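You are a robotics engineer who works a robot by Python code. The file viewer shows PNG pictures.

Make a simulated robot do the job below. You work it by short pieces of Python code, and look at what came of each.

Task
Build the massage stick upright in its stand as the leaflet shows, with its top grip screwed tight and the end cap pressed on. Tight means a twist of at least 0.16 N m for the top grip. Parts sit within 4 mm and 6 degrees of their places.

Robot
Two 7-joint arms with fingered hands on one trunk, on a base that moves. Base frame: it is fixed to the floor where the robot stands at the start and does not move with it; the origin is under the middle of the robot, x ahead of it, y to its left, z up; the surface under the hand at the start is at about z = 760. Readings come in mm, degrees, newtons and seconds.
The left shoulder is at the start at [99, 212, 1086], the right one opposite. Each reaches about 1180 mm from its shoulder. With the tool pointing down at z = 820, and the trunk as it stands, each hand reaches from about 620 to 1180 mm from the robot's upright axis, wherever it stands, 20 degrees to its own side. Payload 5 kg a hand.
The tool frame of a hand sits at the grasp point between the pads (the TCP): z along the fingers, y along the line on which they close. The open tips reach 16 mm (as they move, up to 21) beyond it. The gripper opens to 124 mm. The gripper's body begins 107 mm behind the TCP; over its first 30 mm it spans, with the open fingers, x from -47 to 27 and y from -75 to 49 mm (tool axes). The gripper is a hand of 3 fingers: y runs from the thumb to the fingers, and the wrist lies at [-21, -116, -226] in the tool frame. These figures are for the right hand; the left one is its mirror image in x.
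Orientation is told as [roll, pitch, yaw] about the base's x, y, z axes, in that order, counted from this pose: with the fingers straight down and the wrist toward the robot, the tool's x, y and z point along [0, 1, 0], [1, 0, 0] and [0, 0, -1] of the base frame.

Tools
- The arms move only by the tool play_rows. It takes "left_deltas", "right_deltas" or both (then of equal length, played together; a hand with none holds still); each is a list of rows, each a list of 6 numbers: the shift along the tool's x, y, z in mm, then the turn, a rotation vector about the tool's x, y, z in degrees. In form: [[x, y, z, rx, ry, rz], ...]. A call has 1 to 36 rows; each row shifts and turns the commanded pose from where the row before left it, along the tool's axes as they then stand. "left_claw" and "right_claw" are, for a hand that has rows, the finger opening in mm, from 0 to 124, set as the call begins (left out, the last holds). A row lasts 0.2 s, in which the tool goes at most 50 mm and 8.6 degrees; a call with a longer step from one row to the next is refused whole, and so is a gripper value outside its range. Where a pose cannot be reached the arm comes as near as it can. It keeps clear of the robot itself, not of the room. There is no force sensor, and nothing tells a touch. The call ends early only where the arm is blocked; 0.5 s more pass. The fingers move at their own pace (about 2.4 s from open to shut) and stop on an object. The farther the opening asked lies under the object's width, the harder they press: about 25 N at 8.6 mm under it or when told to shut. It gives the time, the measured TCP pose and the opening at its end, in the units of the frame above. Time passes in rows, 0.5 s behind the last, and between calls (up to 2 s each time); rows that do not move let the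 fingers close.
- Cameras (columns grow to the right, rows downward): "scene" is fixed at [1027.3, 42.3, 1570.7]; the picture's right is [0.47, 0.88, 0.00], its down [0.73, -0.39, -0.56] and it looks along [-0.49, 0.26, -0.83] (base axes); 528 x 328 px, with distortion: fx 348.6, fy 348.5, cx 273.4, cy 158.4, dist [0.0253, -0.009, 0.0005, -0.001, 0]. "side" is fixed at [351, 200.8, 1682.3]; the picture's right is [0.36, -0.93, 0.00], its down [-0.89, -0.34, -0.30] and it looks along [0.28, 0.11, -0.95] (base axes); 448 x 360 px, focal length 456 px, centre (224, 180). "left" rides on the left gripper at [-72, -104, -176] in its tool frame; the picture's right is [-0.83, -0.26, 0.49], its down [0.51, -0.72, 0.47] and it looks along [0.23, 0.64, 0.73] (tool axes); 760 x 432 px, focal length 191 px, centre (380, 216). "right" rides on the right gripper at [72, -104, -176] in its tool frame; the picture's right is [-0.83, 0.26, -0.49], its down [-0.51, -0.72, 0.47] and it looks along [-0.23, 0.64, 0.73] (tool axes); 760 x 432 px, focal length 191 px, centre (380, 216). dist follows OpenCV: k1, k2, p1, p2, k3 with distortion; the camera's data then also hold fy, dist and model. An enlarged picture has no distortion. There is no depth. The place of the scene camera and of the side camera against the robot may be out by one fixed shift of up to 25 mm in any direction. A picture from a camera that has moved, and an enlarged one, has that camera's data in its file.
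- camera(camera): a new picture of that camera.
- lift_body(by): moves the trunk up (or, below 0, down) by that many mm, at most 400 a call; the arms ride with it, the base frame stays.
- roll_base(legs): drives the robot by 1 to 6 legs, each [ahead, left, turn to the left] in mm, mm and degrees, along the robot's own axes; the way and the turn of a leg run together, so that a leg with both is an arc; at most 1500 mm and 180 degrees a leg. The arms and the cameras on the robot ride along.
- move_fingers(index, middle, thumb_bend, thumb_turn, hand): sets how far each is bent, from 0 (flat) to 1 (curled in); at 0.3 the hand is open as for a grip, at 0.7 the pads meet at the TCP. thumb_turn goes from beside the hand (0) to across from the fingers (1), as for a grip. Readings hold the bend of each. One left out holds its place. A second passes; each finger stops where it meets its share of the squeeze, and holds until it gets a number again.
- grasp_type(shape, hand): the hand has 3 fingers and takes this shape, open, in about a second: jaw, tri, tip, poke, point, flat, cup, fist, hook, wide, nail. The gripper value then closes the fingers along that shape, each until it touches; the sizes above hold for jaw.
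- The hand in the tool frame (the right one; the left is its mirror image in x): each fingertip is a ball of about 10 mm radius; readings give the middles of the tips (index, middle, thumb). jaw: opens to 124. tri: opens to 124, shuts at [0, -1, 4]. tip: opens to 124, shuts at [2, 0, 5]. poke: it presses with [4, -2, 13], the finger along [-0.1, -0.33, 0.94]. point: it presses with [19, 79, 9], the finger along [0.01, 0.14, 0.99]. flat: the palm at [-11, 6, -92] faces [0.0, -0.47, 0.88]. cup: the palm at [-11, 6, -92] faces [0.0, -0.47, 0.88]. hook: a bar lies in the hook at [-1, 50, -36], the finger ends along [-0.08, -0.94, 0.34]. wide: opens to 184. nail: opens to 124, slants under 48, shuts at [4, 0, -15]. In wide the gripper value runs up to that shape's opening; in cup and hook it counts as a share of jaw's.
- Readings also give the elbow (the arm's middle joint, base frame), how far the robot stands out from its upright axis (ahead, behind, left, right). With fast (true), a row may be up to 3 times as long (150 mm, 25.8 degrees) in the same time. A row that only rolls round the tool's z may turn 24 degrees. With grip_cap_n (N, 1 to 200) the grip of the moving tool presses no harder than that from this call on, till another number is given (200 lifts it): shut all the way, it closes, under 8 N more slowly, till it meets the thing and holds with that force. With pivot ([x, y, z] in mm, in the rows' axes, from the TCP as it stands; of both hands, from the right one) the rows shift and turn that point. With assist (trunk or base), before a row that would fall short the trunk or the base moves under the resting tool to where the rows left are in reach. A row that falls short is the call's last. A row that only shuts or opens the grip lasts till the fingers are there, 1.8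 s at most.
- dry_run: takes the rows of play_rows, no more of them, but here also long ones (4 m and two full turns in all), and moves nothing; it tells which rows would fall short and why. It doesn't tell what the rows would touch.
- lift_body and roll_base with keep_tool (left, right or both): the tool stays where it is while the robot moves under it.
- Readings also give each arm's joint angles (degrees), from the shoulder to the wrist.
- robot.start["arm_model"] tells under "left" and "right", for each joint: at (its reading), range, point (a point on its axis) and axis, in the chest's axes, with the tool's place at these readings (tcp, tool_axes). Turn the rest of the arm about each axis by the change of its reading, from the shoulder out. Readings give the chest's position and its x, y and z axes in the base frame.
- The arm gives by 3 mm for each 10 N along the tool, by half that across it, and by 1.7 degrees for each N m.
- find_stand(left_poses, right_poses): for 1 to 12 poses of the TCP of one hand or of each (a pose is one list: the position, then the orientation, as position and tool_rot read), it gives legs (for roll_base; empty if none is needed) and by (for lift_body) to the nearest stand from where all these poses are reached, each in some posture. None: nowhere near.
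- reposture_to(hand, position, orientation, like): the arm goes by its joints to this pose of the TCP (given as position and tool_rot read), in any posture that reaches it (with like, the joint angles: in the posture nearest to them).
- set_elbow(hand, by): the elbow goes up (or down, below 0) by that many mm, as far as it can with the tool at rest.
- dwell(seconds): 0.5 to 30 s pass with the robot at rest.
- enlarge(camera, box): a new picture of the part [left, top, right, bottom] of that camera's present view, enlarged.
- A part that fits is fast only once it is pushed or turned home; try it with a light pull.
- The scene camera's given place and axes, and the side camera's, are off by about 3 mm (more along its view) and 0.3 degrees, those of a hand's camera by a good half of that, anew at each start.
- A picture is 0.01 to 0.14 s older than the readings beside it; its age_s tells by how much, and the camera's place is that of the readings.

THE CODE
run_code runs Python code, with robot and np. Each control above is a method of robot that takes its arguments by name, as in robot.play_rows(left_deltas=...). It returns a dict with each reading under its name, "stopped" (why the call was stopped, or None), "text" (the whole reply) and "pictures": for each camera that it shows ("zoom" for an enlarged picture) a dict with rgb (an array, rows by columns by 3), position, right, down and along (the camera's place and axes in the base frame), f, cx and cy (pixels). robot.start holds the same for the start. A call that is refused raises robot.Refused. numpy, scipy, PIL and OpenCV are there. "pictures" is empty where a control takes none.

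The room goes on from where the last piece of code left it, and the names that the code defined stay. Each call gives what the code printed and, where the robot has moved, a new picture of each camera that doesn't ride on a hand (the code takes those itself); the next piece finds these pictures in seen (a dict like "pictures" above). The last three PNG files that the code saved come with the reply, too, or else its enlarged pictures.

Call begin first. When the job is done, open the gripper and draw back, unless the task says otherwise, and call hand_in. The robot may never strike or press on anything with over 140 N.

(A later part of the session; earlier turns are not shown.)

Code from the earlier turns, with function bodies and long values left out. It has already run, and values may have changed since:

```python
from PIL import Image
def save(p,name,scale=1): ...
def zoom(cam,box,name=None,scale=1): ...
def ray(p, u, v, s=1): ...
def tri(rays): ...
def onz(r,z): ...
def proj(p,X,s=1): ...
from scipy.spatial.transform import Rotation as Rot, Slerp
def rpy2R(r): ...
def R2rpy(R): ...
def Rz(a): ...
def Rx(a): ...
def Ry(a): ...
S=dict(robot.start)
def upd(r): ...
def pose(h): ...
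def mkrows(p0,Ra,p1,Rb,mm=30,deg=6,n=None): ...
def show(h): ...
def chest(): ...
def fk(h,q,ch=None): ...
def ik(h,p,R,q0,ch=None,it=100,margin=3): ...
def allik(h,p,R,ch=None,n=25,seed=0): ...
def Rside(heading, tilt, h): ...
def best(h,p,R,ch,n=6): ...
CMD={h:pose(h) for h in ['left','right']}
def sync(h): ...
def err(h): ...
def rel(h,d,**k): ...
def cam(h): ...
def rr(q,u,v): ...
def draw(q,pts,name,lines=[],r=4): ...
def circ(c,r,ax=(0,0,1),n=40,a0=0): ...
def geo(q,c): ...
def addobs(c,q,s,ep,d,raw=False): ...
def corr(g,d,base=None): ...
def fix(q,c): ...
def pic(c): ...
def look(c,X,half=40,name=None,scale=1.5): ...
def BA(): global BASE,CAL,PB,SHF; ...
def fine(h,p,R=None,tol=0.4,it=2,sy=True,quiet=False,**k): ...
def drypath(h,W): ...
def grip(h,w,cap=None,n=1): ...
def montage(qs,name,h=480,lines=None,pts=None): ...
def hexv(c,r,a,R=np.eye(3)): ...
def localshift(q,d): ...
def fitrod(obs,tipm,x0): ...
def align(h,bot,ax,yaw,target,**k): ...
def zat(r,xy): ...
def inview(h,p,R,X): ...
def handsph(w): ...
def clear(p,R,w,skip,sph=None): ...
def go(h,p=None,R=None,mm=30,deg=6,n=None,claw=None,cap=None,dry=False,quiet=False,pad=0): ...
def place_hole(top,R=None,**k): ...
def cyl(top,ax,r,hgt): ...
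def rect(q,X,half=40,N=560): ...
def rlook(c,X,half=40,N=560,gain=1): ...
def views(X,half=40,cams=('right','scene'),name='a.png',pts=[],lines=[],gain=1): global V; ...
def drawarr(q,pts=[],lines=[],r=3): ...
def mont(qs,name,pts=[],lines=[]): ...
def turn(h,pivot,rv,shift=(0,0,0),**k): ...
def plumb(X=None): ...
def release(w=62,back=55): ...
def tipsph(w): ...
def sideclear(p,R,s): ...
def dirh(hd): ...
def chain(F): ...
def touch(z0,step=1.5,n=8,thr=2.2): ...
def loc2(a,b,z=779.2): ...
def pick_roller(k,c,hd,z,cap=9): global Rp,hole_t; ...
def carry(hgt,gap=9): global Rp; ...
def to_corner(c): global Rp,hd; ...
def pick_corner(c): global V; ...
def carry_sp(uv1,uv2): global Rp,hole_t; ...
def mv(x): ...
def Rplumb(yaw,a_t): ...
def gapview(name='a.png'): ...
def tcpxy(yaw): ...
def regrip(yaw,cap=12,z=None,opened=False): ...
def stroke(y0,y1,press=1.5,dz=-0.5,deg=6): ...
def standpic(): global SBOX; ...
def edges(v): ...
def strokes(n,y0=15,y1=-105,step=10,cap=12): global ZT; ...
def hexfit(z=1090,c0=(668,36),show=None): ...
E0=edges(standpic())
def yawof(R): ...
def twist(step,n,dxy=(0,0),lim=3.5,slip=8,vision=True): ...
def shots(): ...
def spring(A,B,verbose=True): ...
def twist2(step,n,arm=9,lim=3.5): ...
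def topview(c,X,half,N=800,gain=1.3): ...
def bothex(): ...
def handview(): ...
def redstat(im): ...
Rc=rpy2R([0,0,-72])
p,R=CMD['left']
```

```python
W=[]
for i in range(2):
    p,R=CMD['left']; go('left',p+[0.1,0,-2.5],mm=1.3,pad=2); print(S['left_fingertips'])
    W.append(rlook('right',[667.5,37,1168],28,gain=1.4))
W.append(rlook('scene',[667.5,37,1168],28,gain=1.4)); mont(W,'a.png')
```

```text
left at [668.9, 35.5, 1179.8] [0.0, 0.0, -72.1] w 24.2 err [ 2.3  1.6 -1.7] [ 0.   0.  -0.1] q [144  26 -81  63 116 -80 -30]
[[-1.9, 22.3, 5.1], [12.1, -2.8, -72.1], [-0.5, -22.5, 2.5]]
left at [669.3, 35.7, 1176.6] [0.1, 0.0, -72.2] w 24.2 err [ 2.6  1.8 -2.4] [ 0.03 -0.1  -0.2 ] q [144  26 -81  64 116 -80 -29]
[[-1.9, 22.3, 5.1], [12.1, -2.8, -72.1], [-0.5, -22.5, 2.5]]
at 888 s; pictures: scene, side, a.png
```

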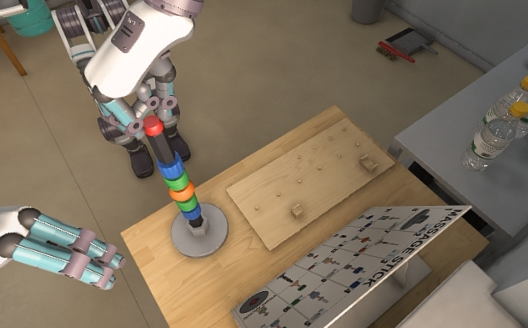

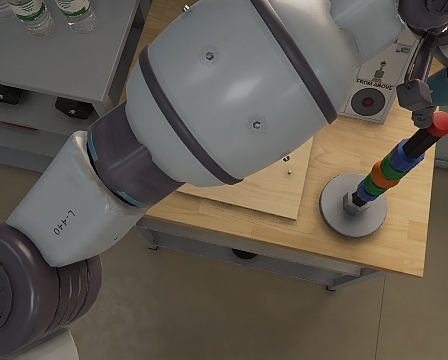

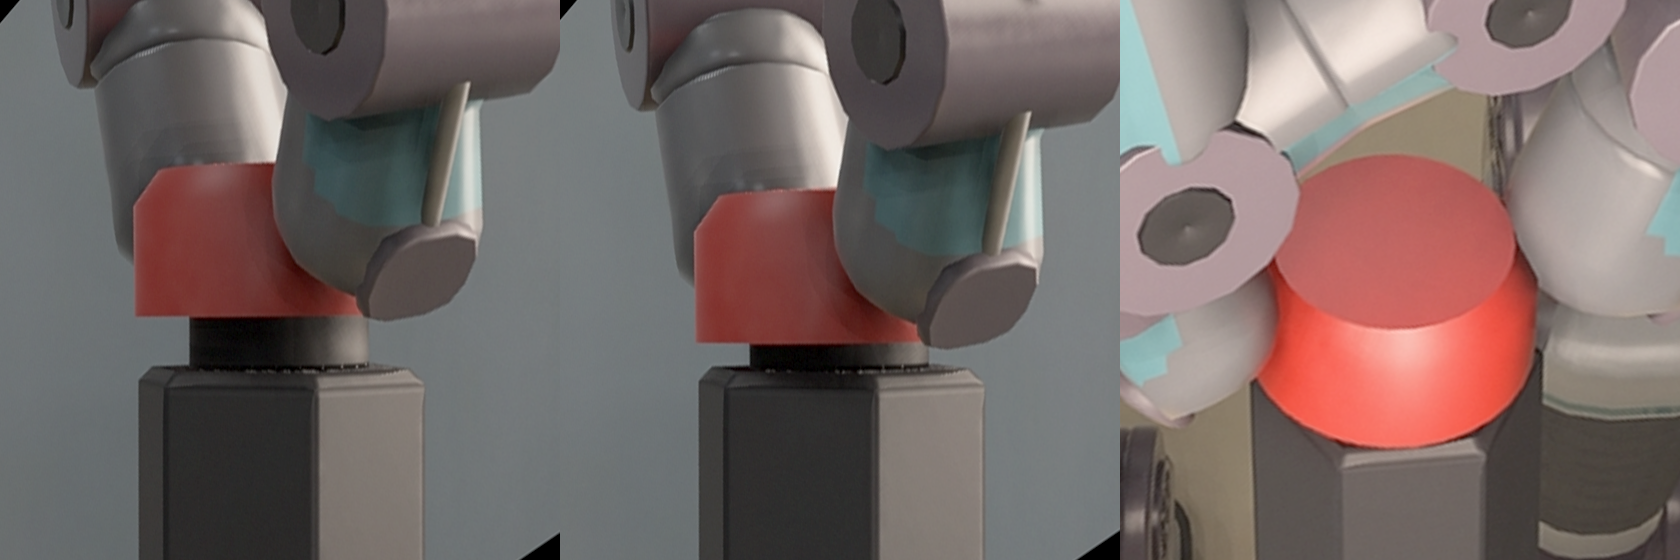

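```python
W=[]
for i in range(3):
    p,R=CMD['left']; go('left',p+[0,0,-1.5],mm=0.8,pad=2); print(S['left_fingertips'])
    W.append(rlook('right',[667.5,37,1168],28,gain=1.4))
mont(W,'a.png')
```

```text
left at [668.6, 35.5, 1174.5] [0.1, 0.0, -72.2] w 24.2 err [ 1.9  1.6 -3. ] [ 0.03 -0.1  -0.2 ] q [144  26 -81  64 116 -80 -29]
[[-1.9, 22.3, 5.1], [12.1, -2.8, -72.1], [-0.5, -22.5, 2.5]]
left at [668.3, 34.6, 1175.3] [0.1, 0.0, -72.2] w 24.2 err [ 1.6  0.7 -0.7] [ 0.03 -0.1  -0.2 ] q [144  26 -81  64 116 -80 -29]
[[-1.9, 22.3, 5.1], [12.1, -2.8, -72.1], [-0.5, -22.5, 2.5]]
left at [668.4, 34.6, 1174.1] [0.1, 0.0, -72.2] w 24.2 err [ 1.7  0.7 -0.4] [ 0.03 -0.1  -0.2 ] q [144  26 -81  64 116 -80 -29]
[[-1.9, 22.3, 5.1], [12.1, -2.8, -72.1], [-0.6, -22.7, 3.3]]
at 890 s; pictures: scene, side, a.png
```

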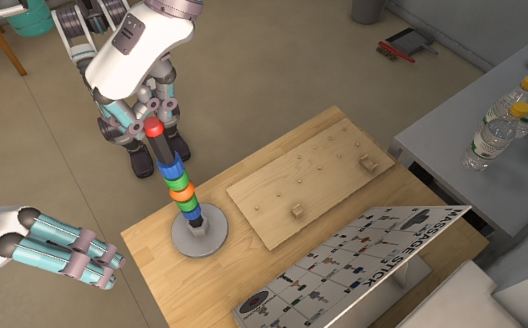

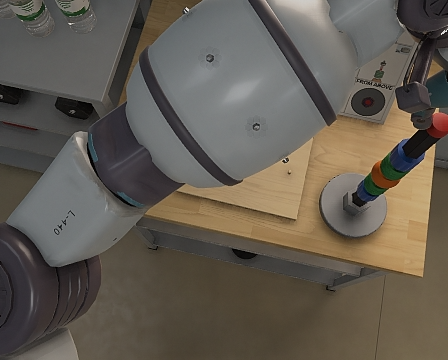

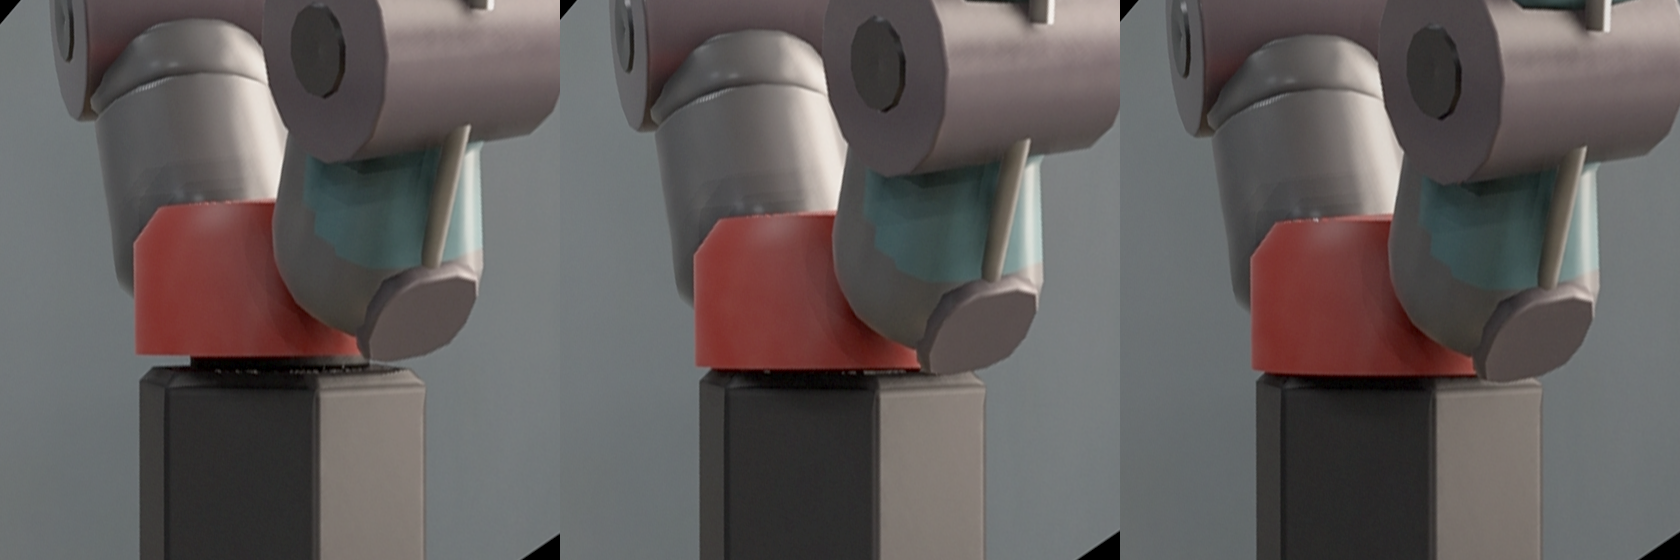

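```python
W=[]
p,R=CMD['left']; go('left',p+[0,0,-2.5],mm=0.8,pad=3); print(S['left_fingertips'])
W.append(rlook('right',[667.5,37,1168],28,gain=1.4)); s0=topview('scene',[668.4,37.1,817.6],30,N=560,gain=1.6)
p,R=CMD['left']; go('left',p+[0,0,7],mm=0.8,pad=3); print(S['left_fingertips'])
W.append(rlook('right',[667.5,37,1168],28,gain=1.4)); s1=topview('scene',[668.4,37.1,817.6],30,N=560,gain=1.6)
mont(W,'a.png'); Image.fromarray(np.concatenate([s0,s1],1)).save('b.png')
```

```text
left at [666.5, 33.4, 1172.8] [0.1, 0.0, -72.2] w 24.7 err [-0.2 -0.5  0.8] [ 0.03 -0.1  -0.2 ] q [144  26 -81  64 116 -80 -29]
[[-1.9, 22.3, 5.1], [12.1, -2.8, -72.1], [-0.6, -22.7, 3.3]]
left at [668.4, 35.2, 1178.4] [0.1, 0.0, -72.2] w 24.6 err [ 1.7  1.3 -0.6] [ 0.03 -0.1  -0.2 ] q [144  26 -80  64 116 -80 -29]
[[-1.9, 22.3, 5.1], [12.1, -2.8, -72.1], [-0.6, -22.7, 3.3]]
at 894 s; pictures: scene, side, a.png, b.png
```

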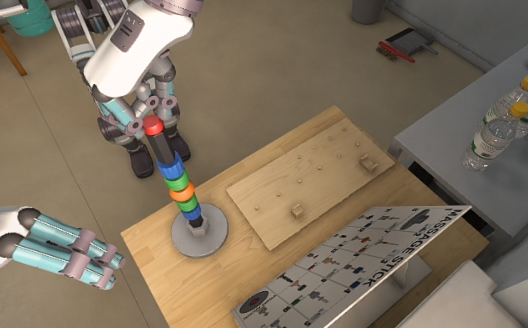

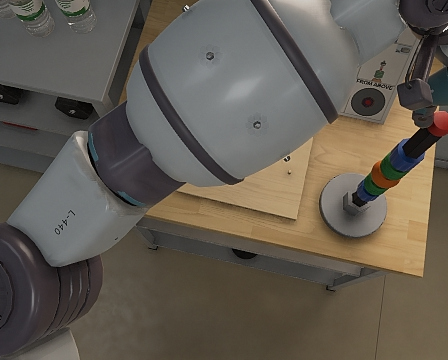

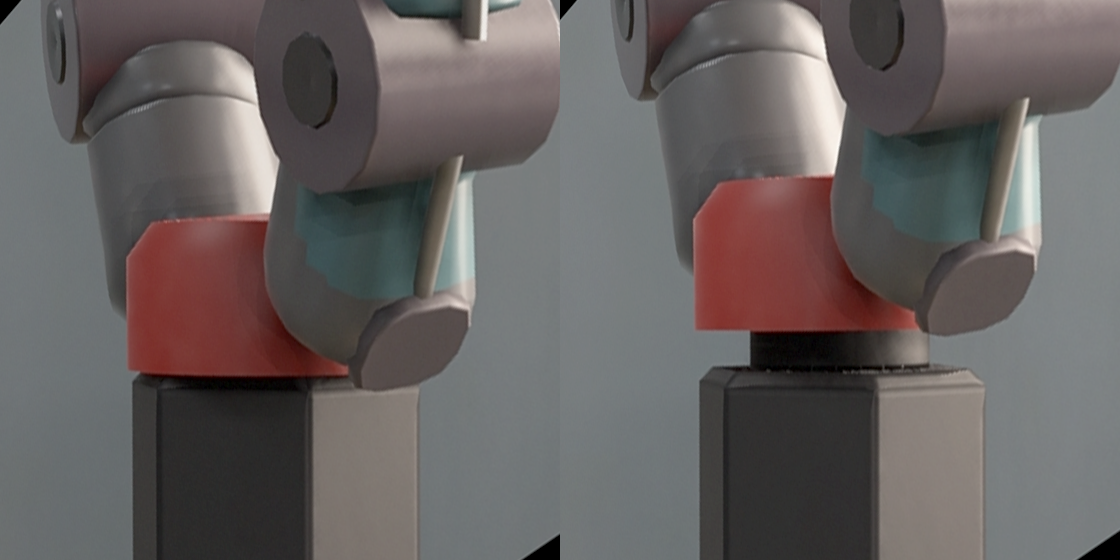

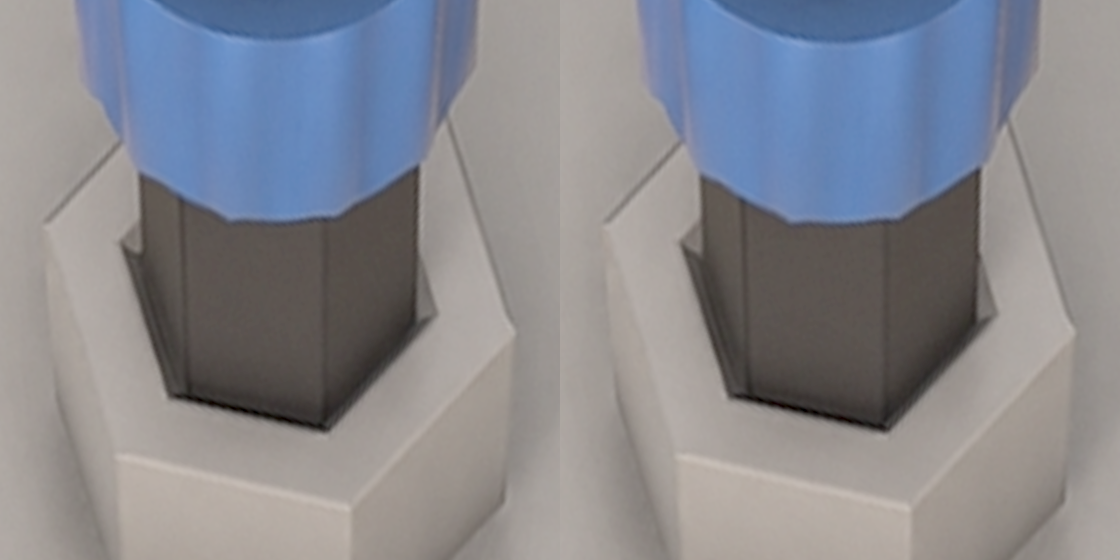

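```python
p,R=CMD['left']; go('left',p+[0,0,-4.5],mm=1,pad=2)
grip('left',48,n=3)
p,R=CMD['left']; go('left',p+[0,0,70],mm=8,quiet=True)
upd(robot.grasp_type(shape='poke',hand='left')); sync('left'); print(S['left_fingertips'],S['left_bend'],S['left_width'],S['left_position'])
fd=np.array([0.1,-0.33,0.94]); fd/=np.linalg.norm(fd)
def Rpoke(yaw):
    R=rpy2R([0,0,yaw]); a=R@fd; ax=np.cross(a,[0,0,-1]); return Rot.from_rotvec(ax/np.linalg.norm(ax)*np.arcsin(np.linalg.norm(ax))).as_matrix()@R
for yaw in (-72,-90,-60,-30,0):
    Rk=Rpoke(yaw); print(yaw,R2rpy(Rk)); drypath('left',[(np.array([668,37,1215.]),Rk),(np.array([668,37,1170.]),Rk)])
views([667.5,37,1210],70,name='a.png',gain=1.4)
```

```text
left at [668.6, 34.5, 1174.6] [-0.1, 0.1, -72.3] w 24.6 err [1.9 0.6 0.1] [ 0.06  0.13 -0.3 ] q [145  26 -82  64 117 -80 -30]
left w 48.4 tips [[-1.4, 34.5, 4.6], [13.1, -3.4, -57.5], [-0.1, -35.4, 2.3]] p [668.7, 34.5, 1174.1] [0.1, 0.0, -72.2]
[[-3.2, 10.2, 5.8], [13.6, -3.5, -54.2], [-14.1, -0.1, -46.4]] [0.65, 0.92, 1.0, 0.94] 0.0 [668.1, 35.1, 1244.2]
-72 [ -6.07 -19.24 -70.97]
2 every row is in reach
left fingertips at the last pose, as now bent (base frame): [[668.0, 25.0, 1167.0], [679.0, 63.0, 1218.0], [655.0, 49.0, 1215.0]]
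-90 [ -6.07 -19.24 -88.97]
3 every row is in reach
left fingertips at the last pose, as now bent (base frame): [[665.0, 25.0, 1168.0], [687.0, 58.0, 1218.0], [659.0, 52.0, 1215.0]]
-60 [ -6.07 -19.24 -58.97]
2 every row is in reach
left fingertips at the last pose, as now bent (base frame): [[671.0, 25.0, 1167.0], [673.0, 64.0, 1218.0], [652.0, 46.0, 1215.0]]
-30 [ -6.07 -19.24 -28.97]
3 every row is in reach
left fingertips at the last pose, as now bent (base frame): [[676.0, 28.0, 1167.0], [659.0, 63.0, 1218.0], [650.0, 36.0, 1215.0]]
0 [ -6.07 -19.24   1.03]
4 every row is in reach
left fingertips at the last pose, as now bent (base frame): [[679.0, 33.0, 1167.0], [647.0, 55.0, 1218.0], [653.0, 27.0, 1215.0]]
mm/px 0.25
at 901 s; pictures: scene, side, a.png
```

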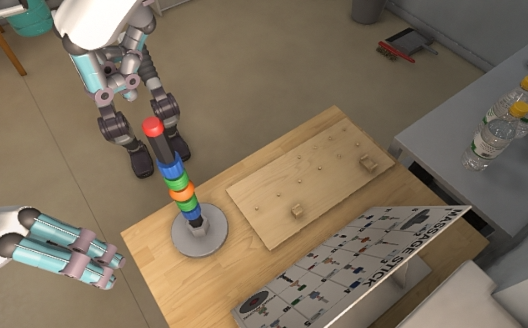

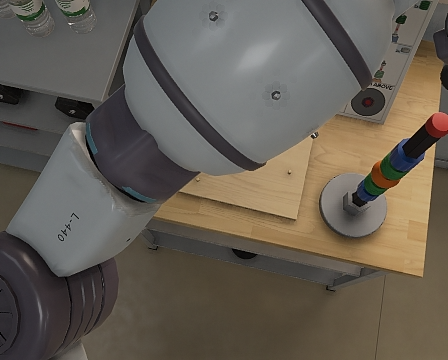

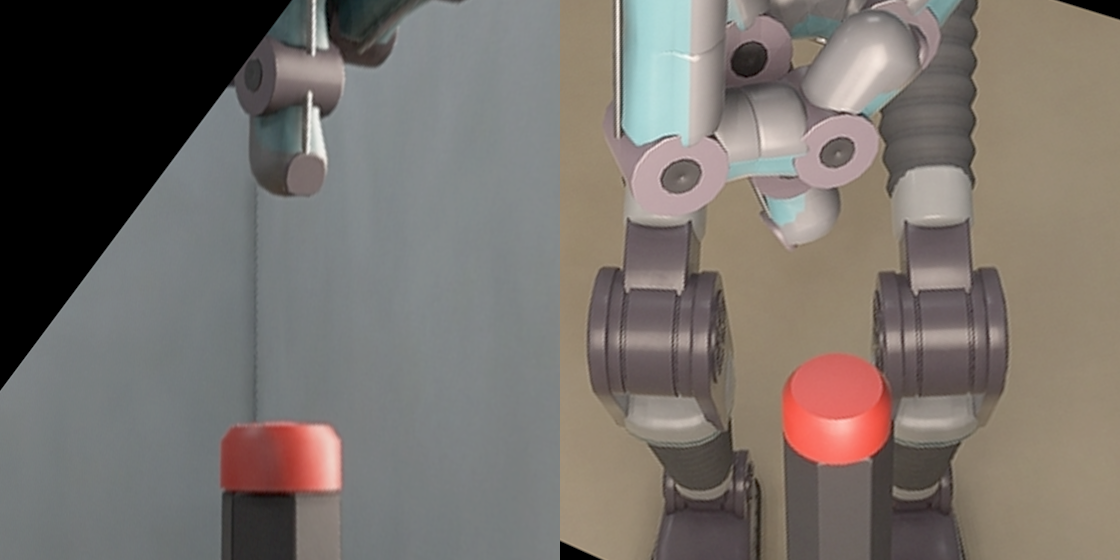

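```python
R0=rpy2R([0,0,-72]); Rk=Rpoke(-72); Rk=Rot.from_rotvec(0.5*Rot.from_matrix(Rk@R0.T).as_rotvec()).as_matrix()@R0
ball=np.array(S['left_fingertips'][0]); 
G=np.array([666.0,37.5,1173.5+13+7])-Rk@ball; print(G)
go('left',G+[0,0,20],Rk,mm=10,deg=4,quiet=True); go('left',G,Rk,mm=5,pad=2)
views([667.5,37,1175],32,name='a.png',gain=1.4)
```

```text
[ 672.86   46.78 1197.33]
left at [671.7, 46.3, 1197.6] [-6.4, -8.8, -107.1] w 0.0 err [-1.16 -0.48  0.27] [-10.75  -7.79 -70.63] q [ 146    9  -90   23  144 -110  -73]
mm/px 0.11428571428571428
at 906 s; pictures: scene, side, a.png
```

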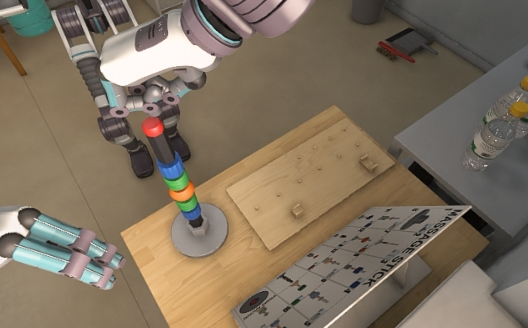

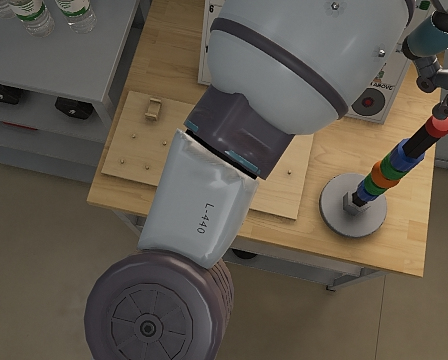

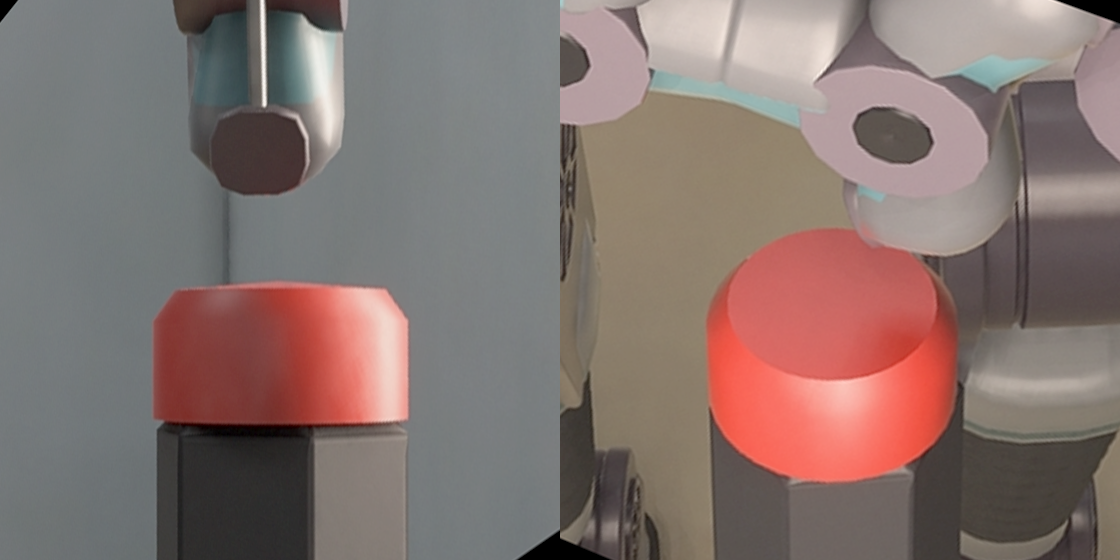

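```python
R0=np.array([[0.,1,0],[1,0,0],[0,0,-1]]); sync('left'); print(pose('left'), err('right'))
Rv=rpy2R([0,0,-72]); Rk=Rpoke(-72); Rk=Rot.from_rotvec(0.5*Rot.from_matrix(Rk@Rv.T).as_rotvec()).as_matrix()@Rv; print(R2rpy(Rk))
G=np.array([667.0,37.5,1173.5+13+7])-Rk@ball; print(G)
p,R=CMD['left']; go('left',p+[0,0,12],mm=6,quiet=True)
go('left',G+[0,0,12],Rk,mm=10,deg=4,quiet=True); go('left',G,Rk,mm=5,pad=2)
views([667.5,37,1175],32,name='a.png',gain=1.4)
```

```text
(array([ 671.7,   46.3, 1197.6]), array([[ 0.94, -0.29, -0.15],
       [-0.31, -0.94, -0.11],
       [-0.11,  0.15, -0.98]])) (array([ 1.8, -2. , -0.6]), array([ 0.04, -0.11,  0.02]))
[ -2.95  -9.64 -71.75]
[ 666.87   49.04 1197.34]
left at [668.6, 48.8, 1196.2] [-2.7, -9.8, -72.1] w 0.0 err [ 1.73 -0.24 -1.14] [-0.08 -0.28 -0.31] q [146  30 -87  65 129 -72 -34]
mm/px 0.11428571428571428
at 910 s; pictures: scene, side, a.png
```

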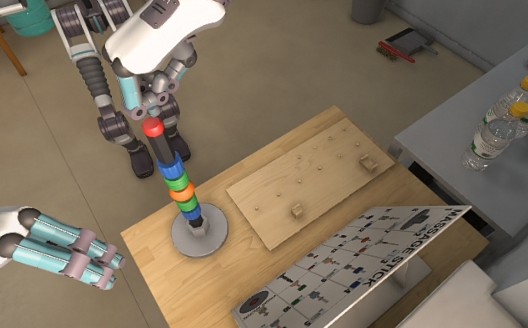

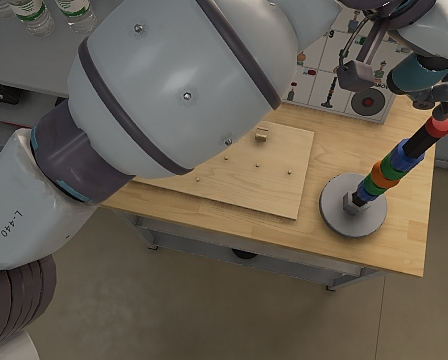

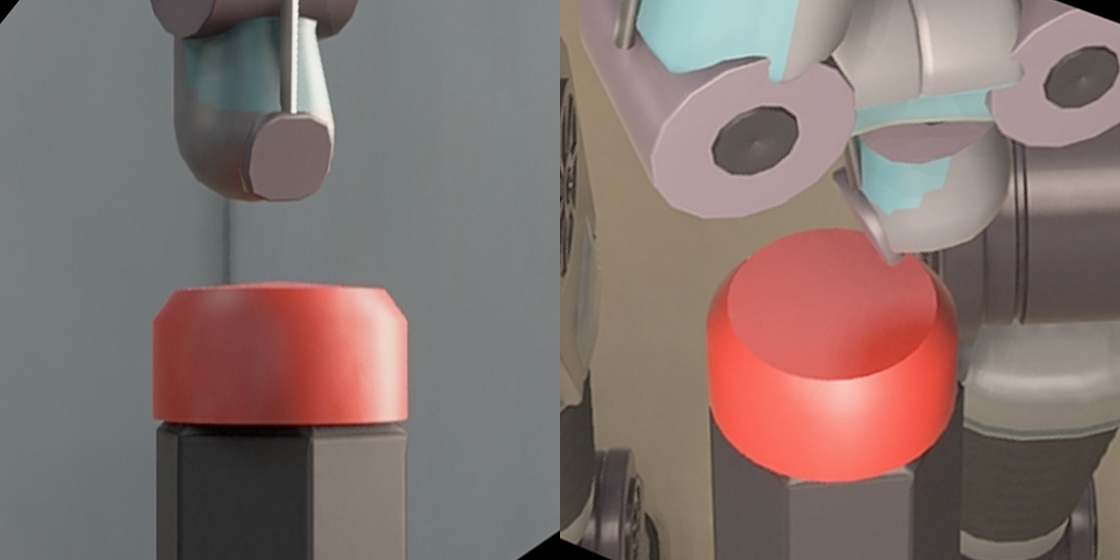

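```python
print(S['left_fingertips'],S['left_bend'])
upd(robot.play_rows(left_deltas=[[0.]*6]*3,grip_cap_n=200)); print(S['left_fingertips'],S['left_bend'],S['left_shape'])
p,R=CMD['left']; go('left',p+[1.0,-8,-6],mm=3,pad=2)
views([667.5,37,1175],32,name='a.png',gain=1.4)
```

```text
[[-4.8, 1.9, 4.3], [12.8, -4.6, -57.4], [-7.5, -3.5, -49.4]] [0.7, 0.93, 1.0, 1.0]
[[-4.8, 1.9, 4.3], [12.8, -4.6, -57.4], [-7.5, -3.5, -49.4]] [0.7, 0.93, 1.0, 1.0] poke
left at [669.7, 40.9, 1189.7] [-2.7, -9.8, -72.1] w 0.0 err [ 1.83 -0.14 -1.64] [-0.08 -0.28 -0.31] q [146  30 -87  66 129 -71 -34]
mm/px 0.11428571428571428
at 912 s; pictures: scene, side, a.png
```

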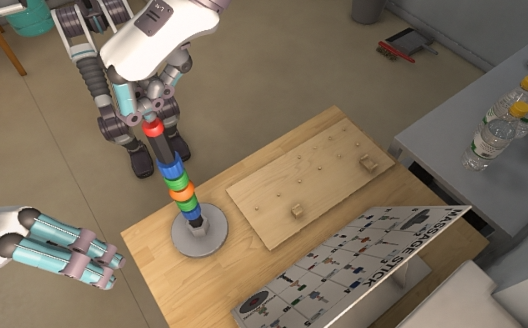

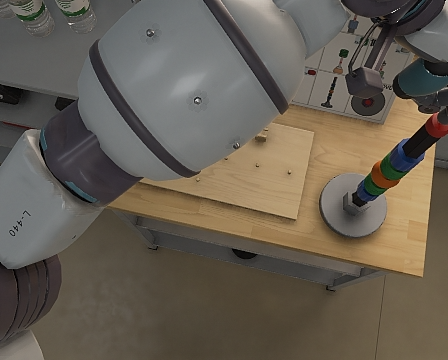

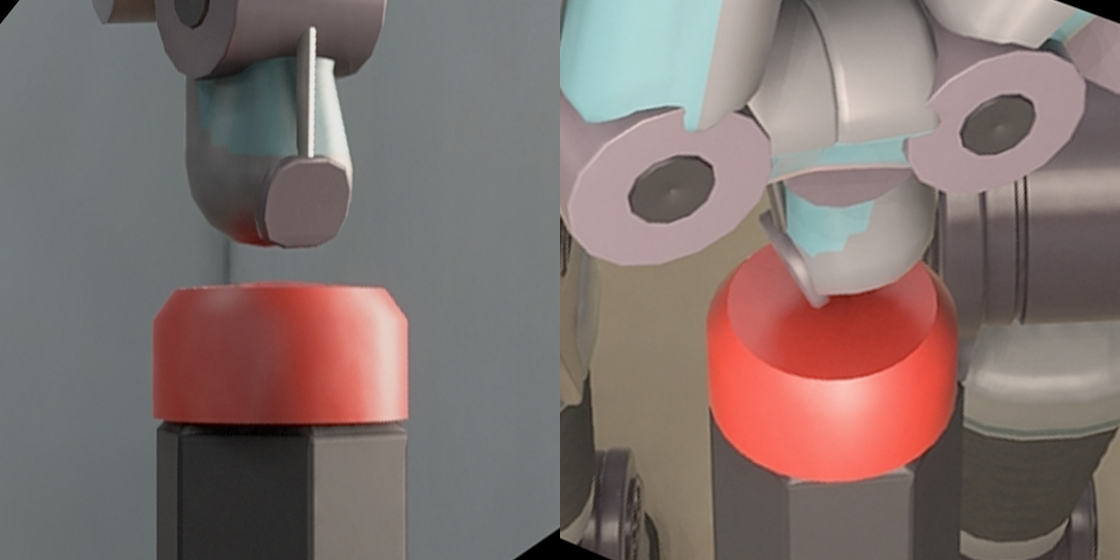

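```python
def step(d):
    p0,Ra=CMD['left']; p=p0+np.array(d,float)
    r=upd(robot.play_rows(left_deltas=mkrows(p0,Ra,p,Ra,1.5,3,None)+[[0.]*6]*2)); CMD['left']=(p,Ra)
    if r['stopped'] or 'short' in r['text']: print(r['text'][:600]); return False
    print(S['left_position'],'err',err('left'),S['left_fingertips'][0],'stand',np.round(edges(standpic())-E0,1)); return True
W=[]
step([0,0,-4.4])
for i in range(3):
    if not step([0.7,0.3,-3]): break
    W.append(rlook('right',[667.5,37,1175],32,gain=1.4))
mont(W,'a.png'); mont([rlook('scene',[667.5,37,1175],32,gain=1.4)],'b.png')
```

```text
[669.5, 41.3, 1186.5] err (array([ 1.63,  0.26, -0.44]), array([-0.11, -0.19, -0.42])) [-4.8, 0.5, 4.1] stand [-0.1 -0.1]
[669.4, 42.1, 1186.4] err (array([0.83, 0.76, 2.46]), array([-0.21, -0.22, -0.42])) [-3.3, 1.5, 3.9] stand [-0.1  0. ]
[669.6, 41.4, 1186.0] err (array([ 0.33, -0.24,  5.06]), array([-0.4 , -0.28, -0.32])) [-3.3, 1.5, 3.9] stand [-0.1 -0.1]
[669.7, 41.3, 1186.3] err (array([-0.27, -0.64,  8.36]), array([-0.49, -0.31, -0.32])) [-5.0, 0.7, 4.2] stand [-0.1 -0.1]
at 917 s; pictures: scene, side, a.png, b.png
```

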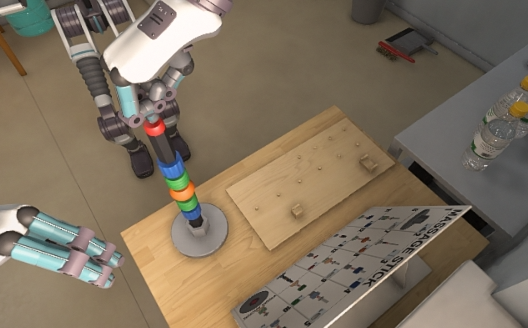

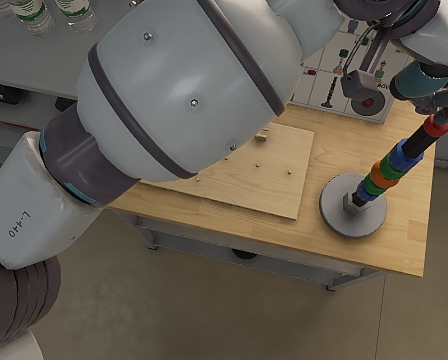

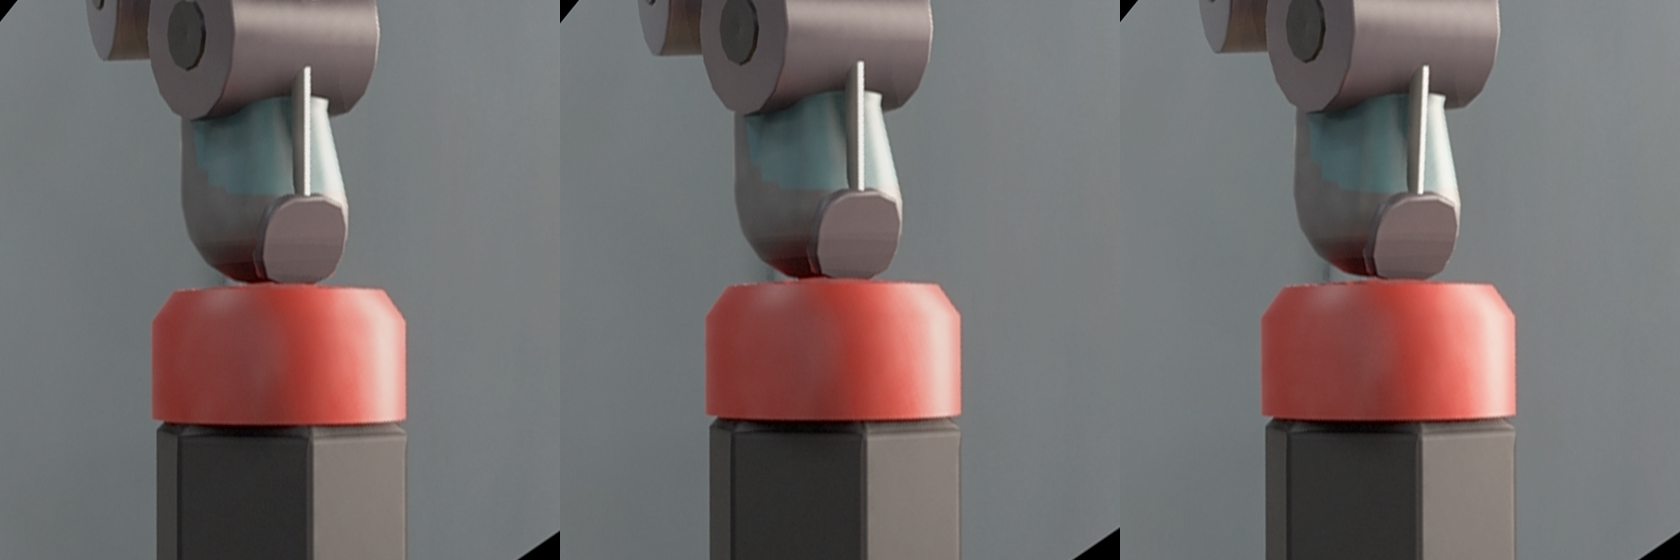

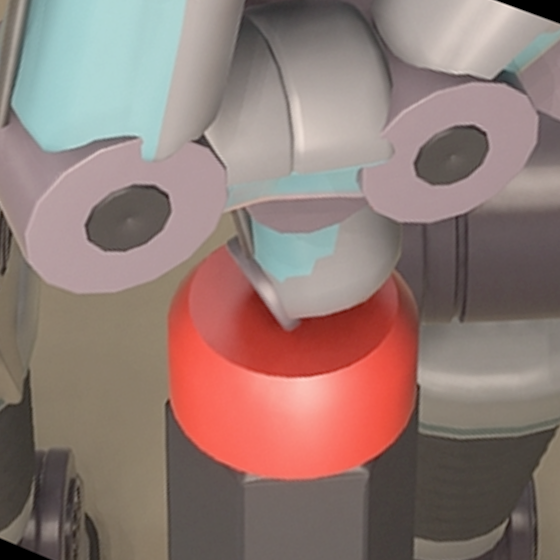

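```python
step([1.0,-0.7,-4]); upd(robot.dwell(seconds=1)); print(err('left'))
a=rlook('right',[667.5,37,1175],32,gain=1.4)
step([-2.5,0,9]); step([-0.6,0,10])
p,R=CMD['left']; go('left',p+[0,0,45],mm=10)
V=[a,rlook('right',[667.5,37,1175],32,gain=1.4),rlook('scene',[667.5,37,1175],32,gain=1.4)]; mont(V,'a.png')
```

```text
[670.0, 41.0, 1187.4] err (array([-0.97, -0.24, 13.46]), array([-0.68, -0.38, -0.22])) [-5.0, 0.7, 4.2] stand [-0. -0.]
(array([-0.87, -0.14, 13.46]), array([-0.68, -0.38, -0.22]))
[668.6, 40.5, 1185.0] err (array([ 0.13, -0.74,  2.06]), array([-0.21, -0.22, -0.22])) [-5.6, -7.6, 1.2] stand [-0.  0.]
[669.0, 40.3, 1193.0] err (array([ 1.13, -0.94,  0.06]), array([ 0.01, -0.25, -0.31])) [-5.6, 0.7, 4.4] stand [-0.   0.5]
left at [669.0, 41.0, 1237.4] [-2.7, -9.8, -72.2] w 0.0 err [ 1.13 -0.24 -0.54] [-0.08 -0.28 -0.41] q [148  28 -84  61 128 -76 -33]
at 925 s; pictures: scene, side, a.png
```

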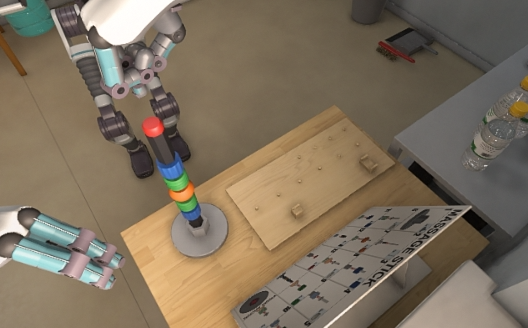

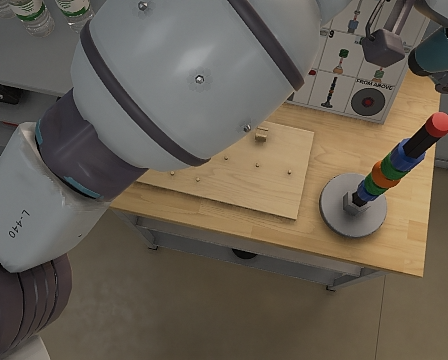

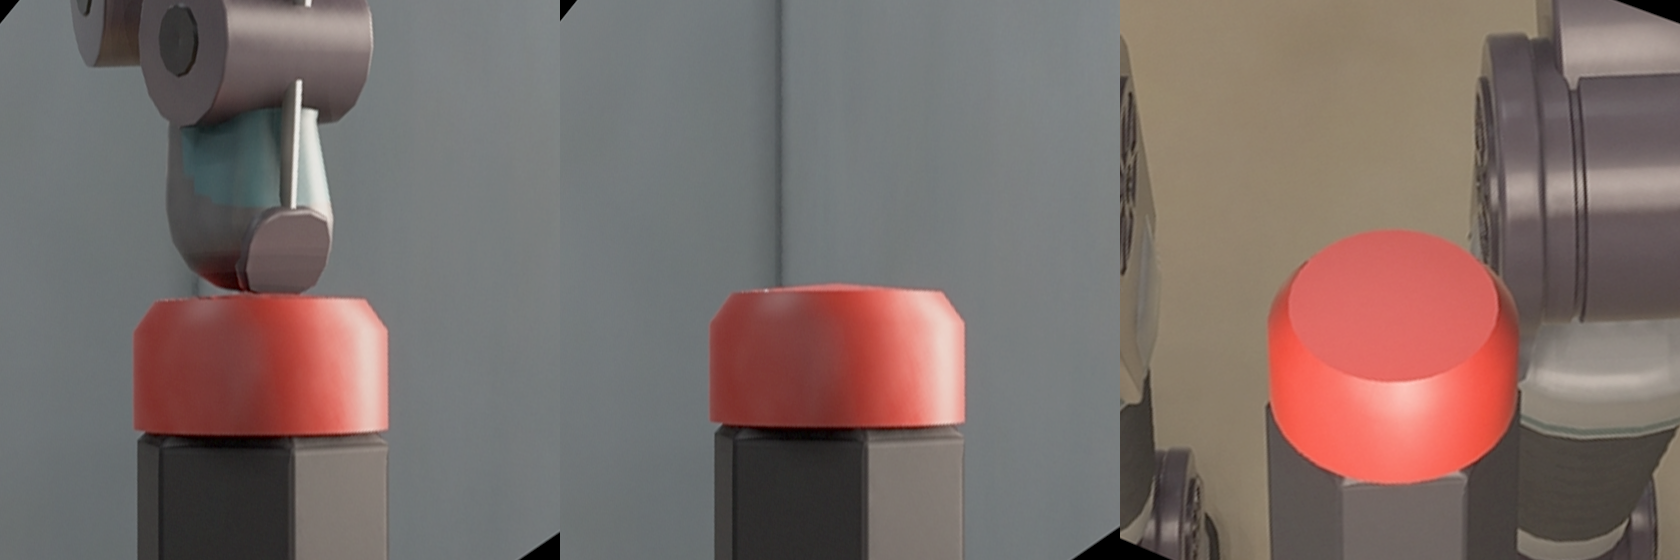

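```python
Rv=rpy2R([0,0,-72]); go('left',[667,36,1245],Rv,mm=10,deg=4,quiet=True)
upd(robot.grasp_type(shape='tip',hand='left')); sync('left'); grip('left',50,n=2)
go('left',[666.8,33.8,1200],Rv,mm=12,quiet=True); go('left',[666.8,33.8,1173.5],Rv,mm=6,pad=2)
views([667.5,37,1168],32,name='a.png',gain=1.4)
```

```text
left w 51.6 tips [[-1.2, 34.3, 4.7], [12.8, -4.6, -57.4], [-0.7, -35.7, 3.1]] p [668.3, 36.7, 1243.7] [-0.1, 0.1, -72.1]
left at [666.6, 34.0, 1173.7] [-0.1, 0.1, -72.1] w 51.2 err [-0.2  0.2  0.2] [ 0.06  0.13 -0.1 ] q [146  27 -87  65 121 -77 -30]
mm/px 0.11428571428571428
at 932 s; pictures: scene, side, a.png
```

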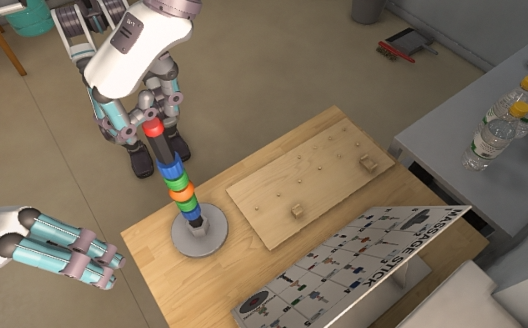

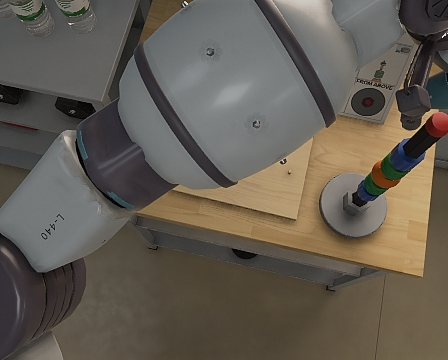

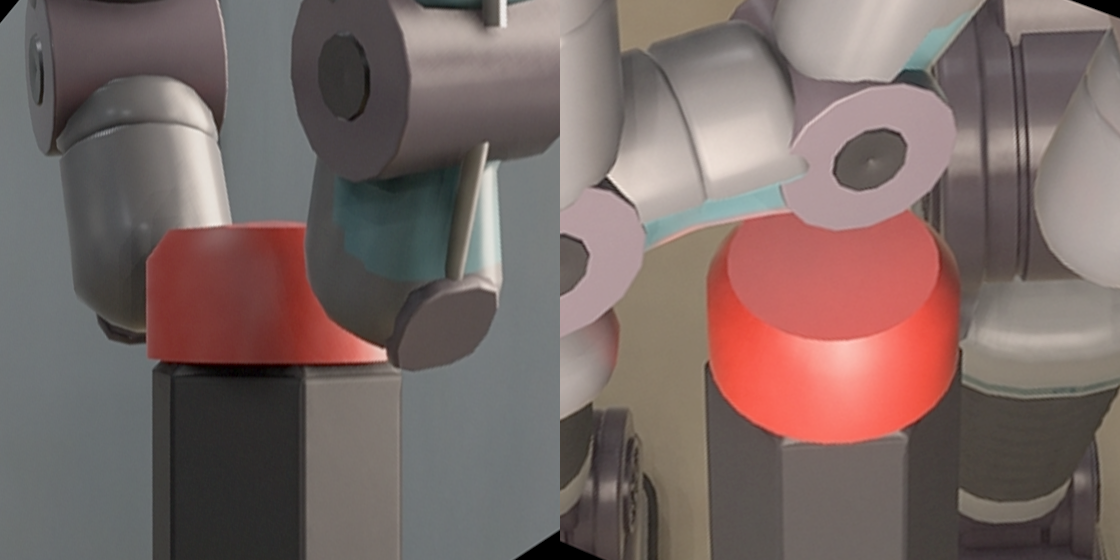

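```python
p,R=CMD['left']; go('left',p+[1.5,0.5,0],mm=2,quiet=True)
grip('left',0,cap=6,n=8)
W=[rlook('right',[667.5,37,1168],28,gain=1.4)]; s0=topview('scene',[668.4,37.1,817.6],30,N=560,gain=1.6)
p,R=CMD['left']; go('left',p+[0,0,4.5],mm=0.8,pad=3); print(S['left_fingertips'])
W.append(rlook('right',[667.5,37,1168],28,gain=1.4)); s1=topview('scene',[668.4,37.1,817.6],30,N=560,gain=1.6)
mont(W,'a.png'); Image.fromarray(np.concatenate([s0,s1],1)).save('b.png')
```

```text
left w 24.2 tips [[-1.6, 22.9, 4.2], [13.5, -3.5, -70.8], [0.5, -21.7, 3.8]] p [667.7, 34.6, 1174.3] [-0.1, 0.1, -72.1]
left at [667.6, 33.8, 1179.8] [-0.1, 0.1, -72.1] w 20.9 err [-0.7 -0.5  1.8] [ 0.06  0.13 -0.1 ] q [146  26 -86  64 121 -78 -31]
[[-2.1, 18.8, 6.0], [12.9, -3.2, -68.4], [1.3, -18.2, 3.1]]
at 938 s; pictures: scene, side, a.png, b.png
```

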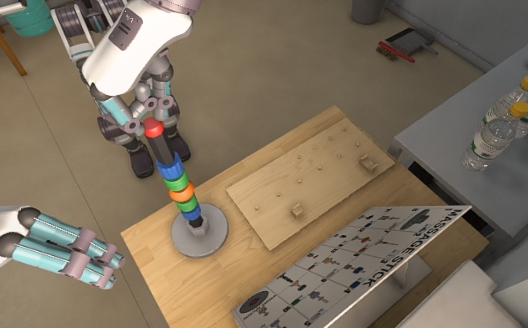

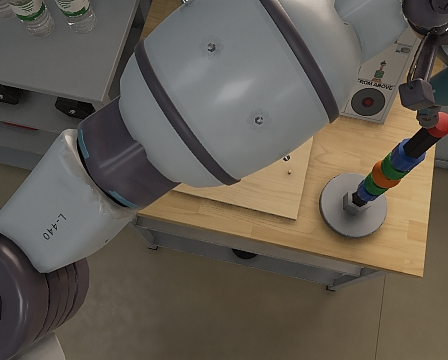

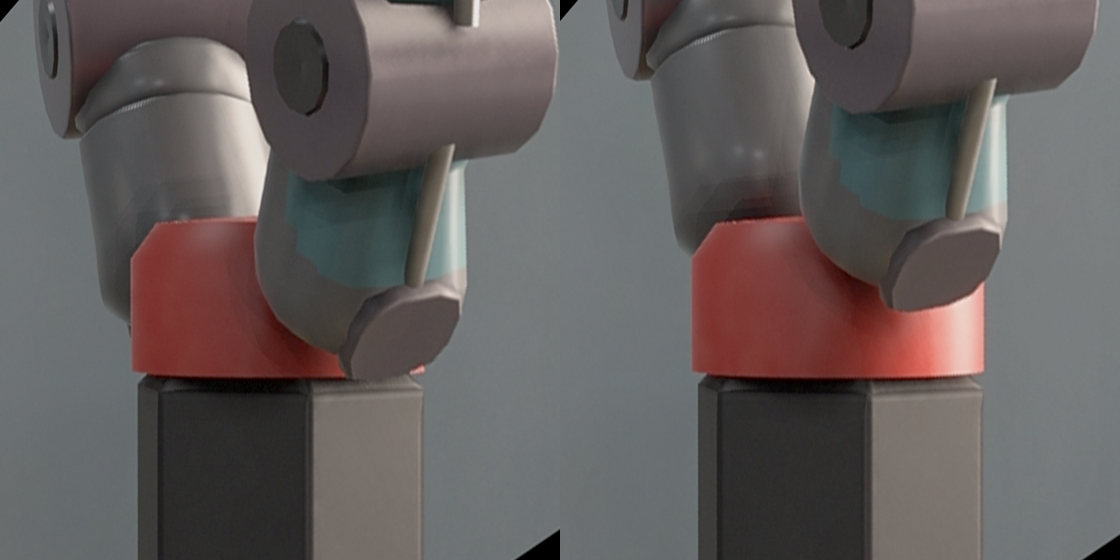

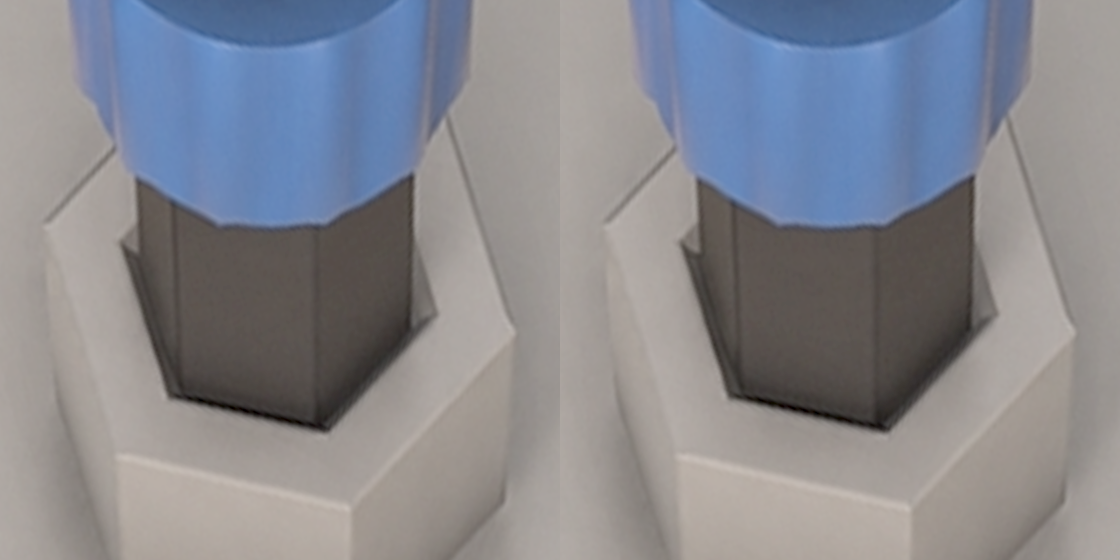

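```python
grip('left',60,cap=200,n=3)
p,R=CMD['left']; go('left',p+[0,0,60],mm=10,quiet=True)
go('left',[600,260,1200],rpy2R([0,0,-40]),mm=25,quiet=True)
go('left',[560,380,1100],rpy2R([0,0,-20]),mm=25)
print('top phase',hexfit(z=1100,show='c.png'),'bottom',bothex()[1])
p,R=CMD['right']; go('right',p+[-20,-90,-150],mm=20)
print(pic('right')['position'])
a=rlook('right',[668,37,970],225,N=1000,gain=1.3)
Image.fromarray(a['rgb'][:,330:670]).save('a.png')
Image.fromarray(robot.enlarge(camera='side',box=[195,0,425,135])['pictures']['zoom']['rgb']).resize((1100,700),Image.BICUBIC).save('b.png')
```

```text
left w 58.8 tips [[-0.5, 39.0, 4.9], [13.7, -4.6, -57.4], [0.4, -41.2, 3.5]] p [668.8, 34.3, 1179.7] [-0.1, 0.1, -72.1]
left at [558.0, 379.9, 1100.2] [0.0, 0.0, -20.0] w 59.2 err [-2.  -0.1  0.2] [0. 0. 0.] q [150  68 -91 100  94 -73  14]
top phase (-0.4, 36.0) bottom (180, 448, 591)
right at [806.9, -175.0, 985.4] [0.1, -50.0, 50.0] w 20.7 err [ 2.1 -0.3 -0.5] [-0.04 -0.05  0.02] q [101  42 -51  73 126 -33 -58]
[ 621.81 -282.04 1017.19]
at 948 s; pictures: scene, side, c.png, a.png, b.png
```

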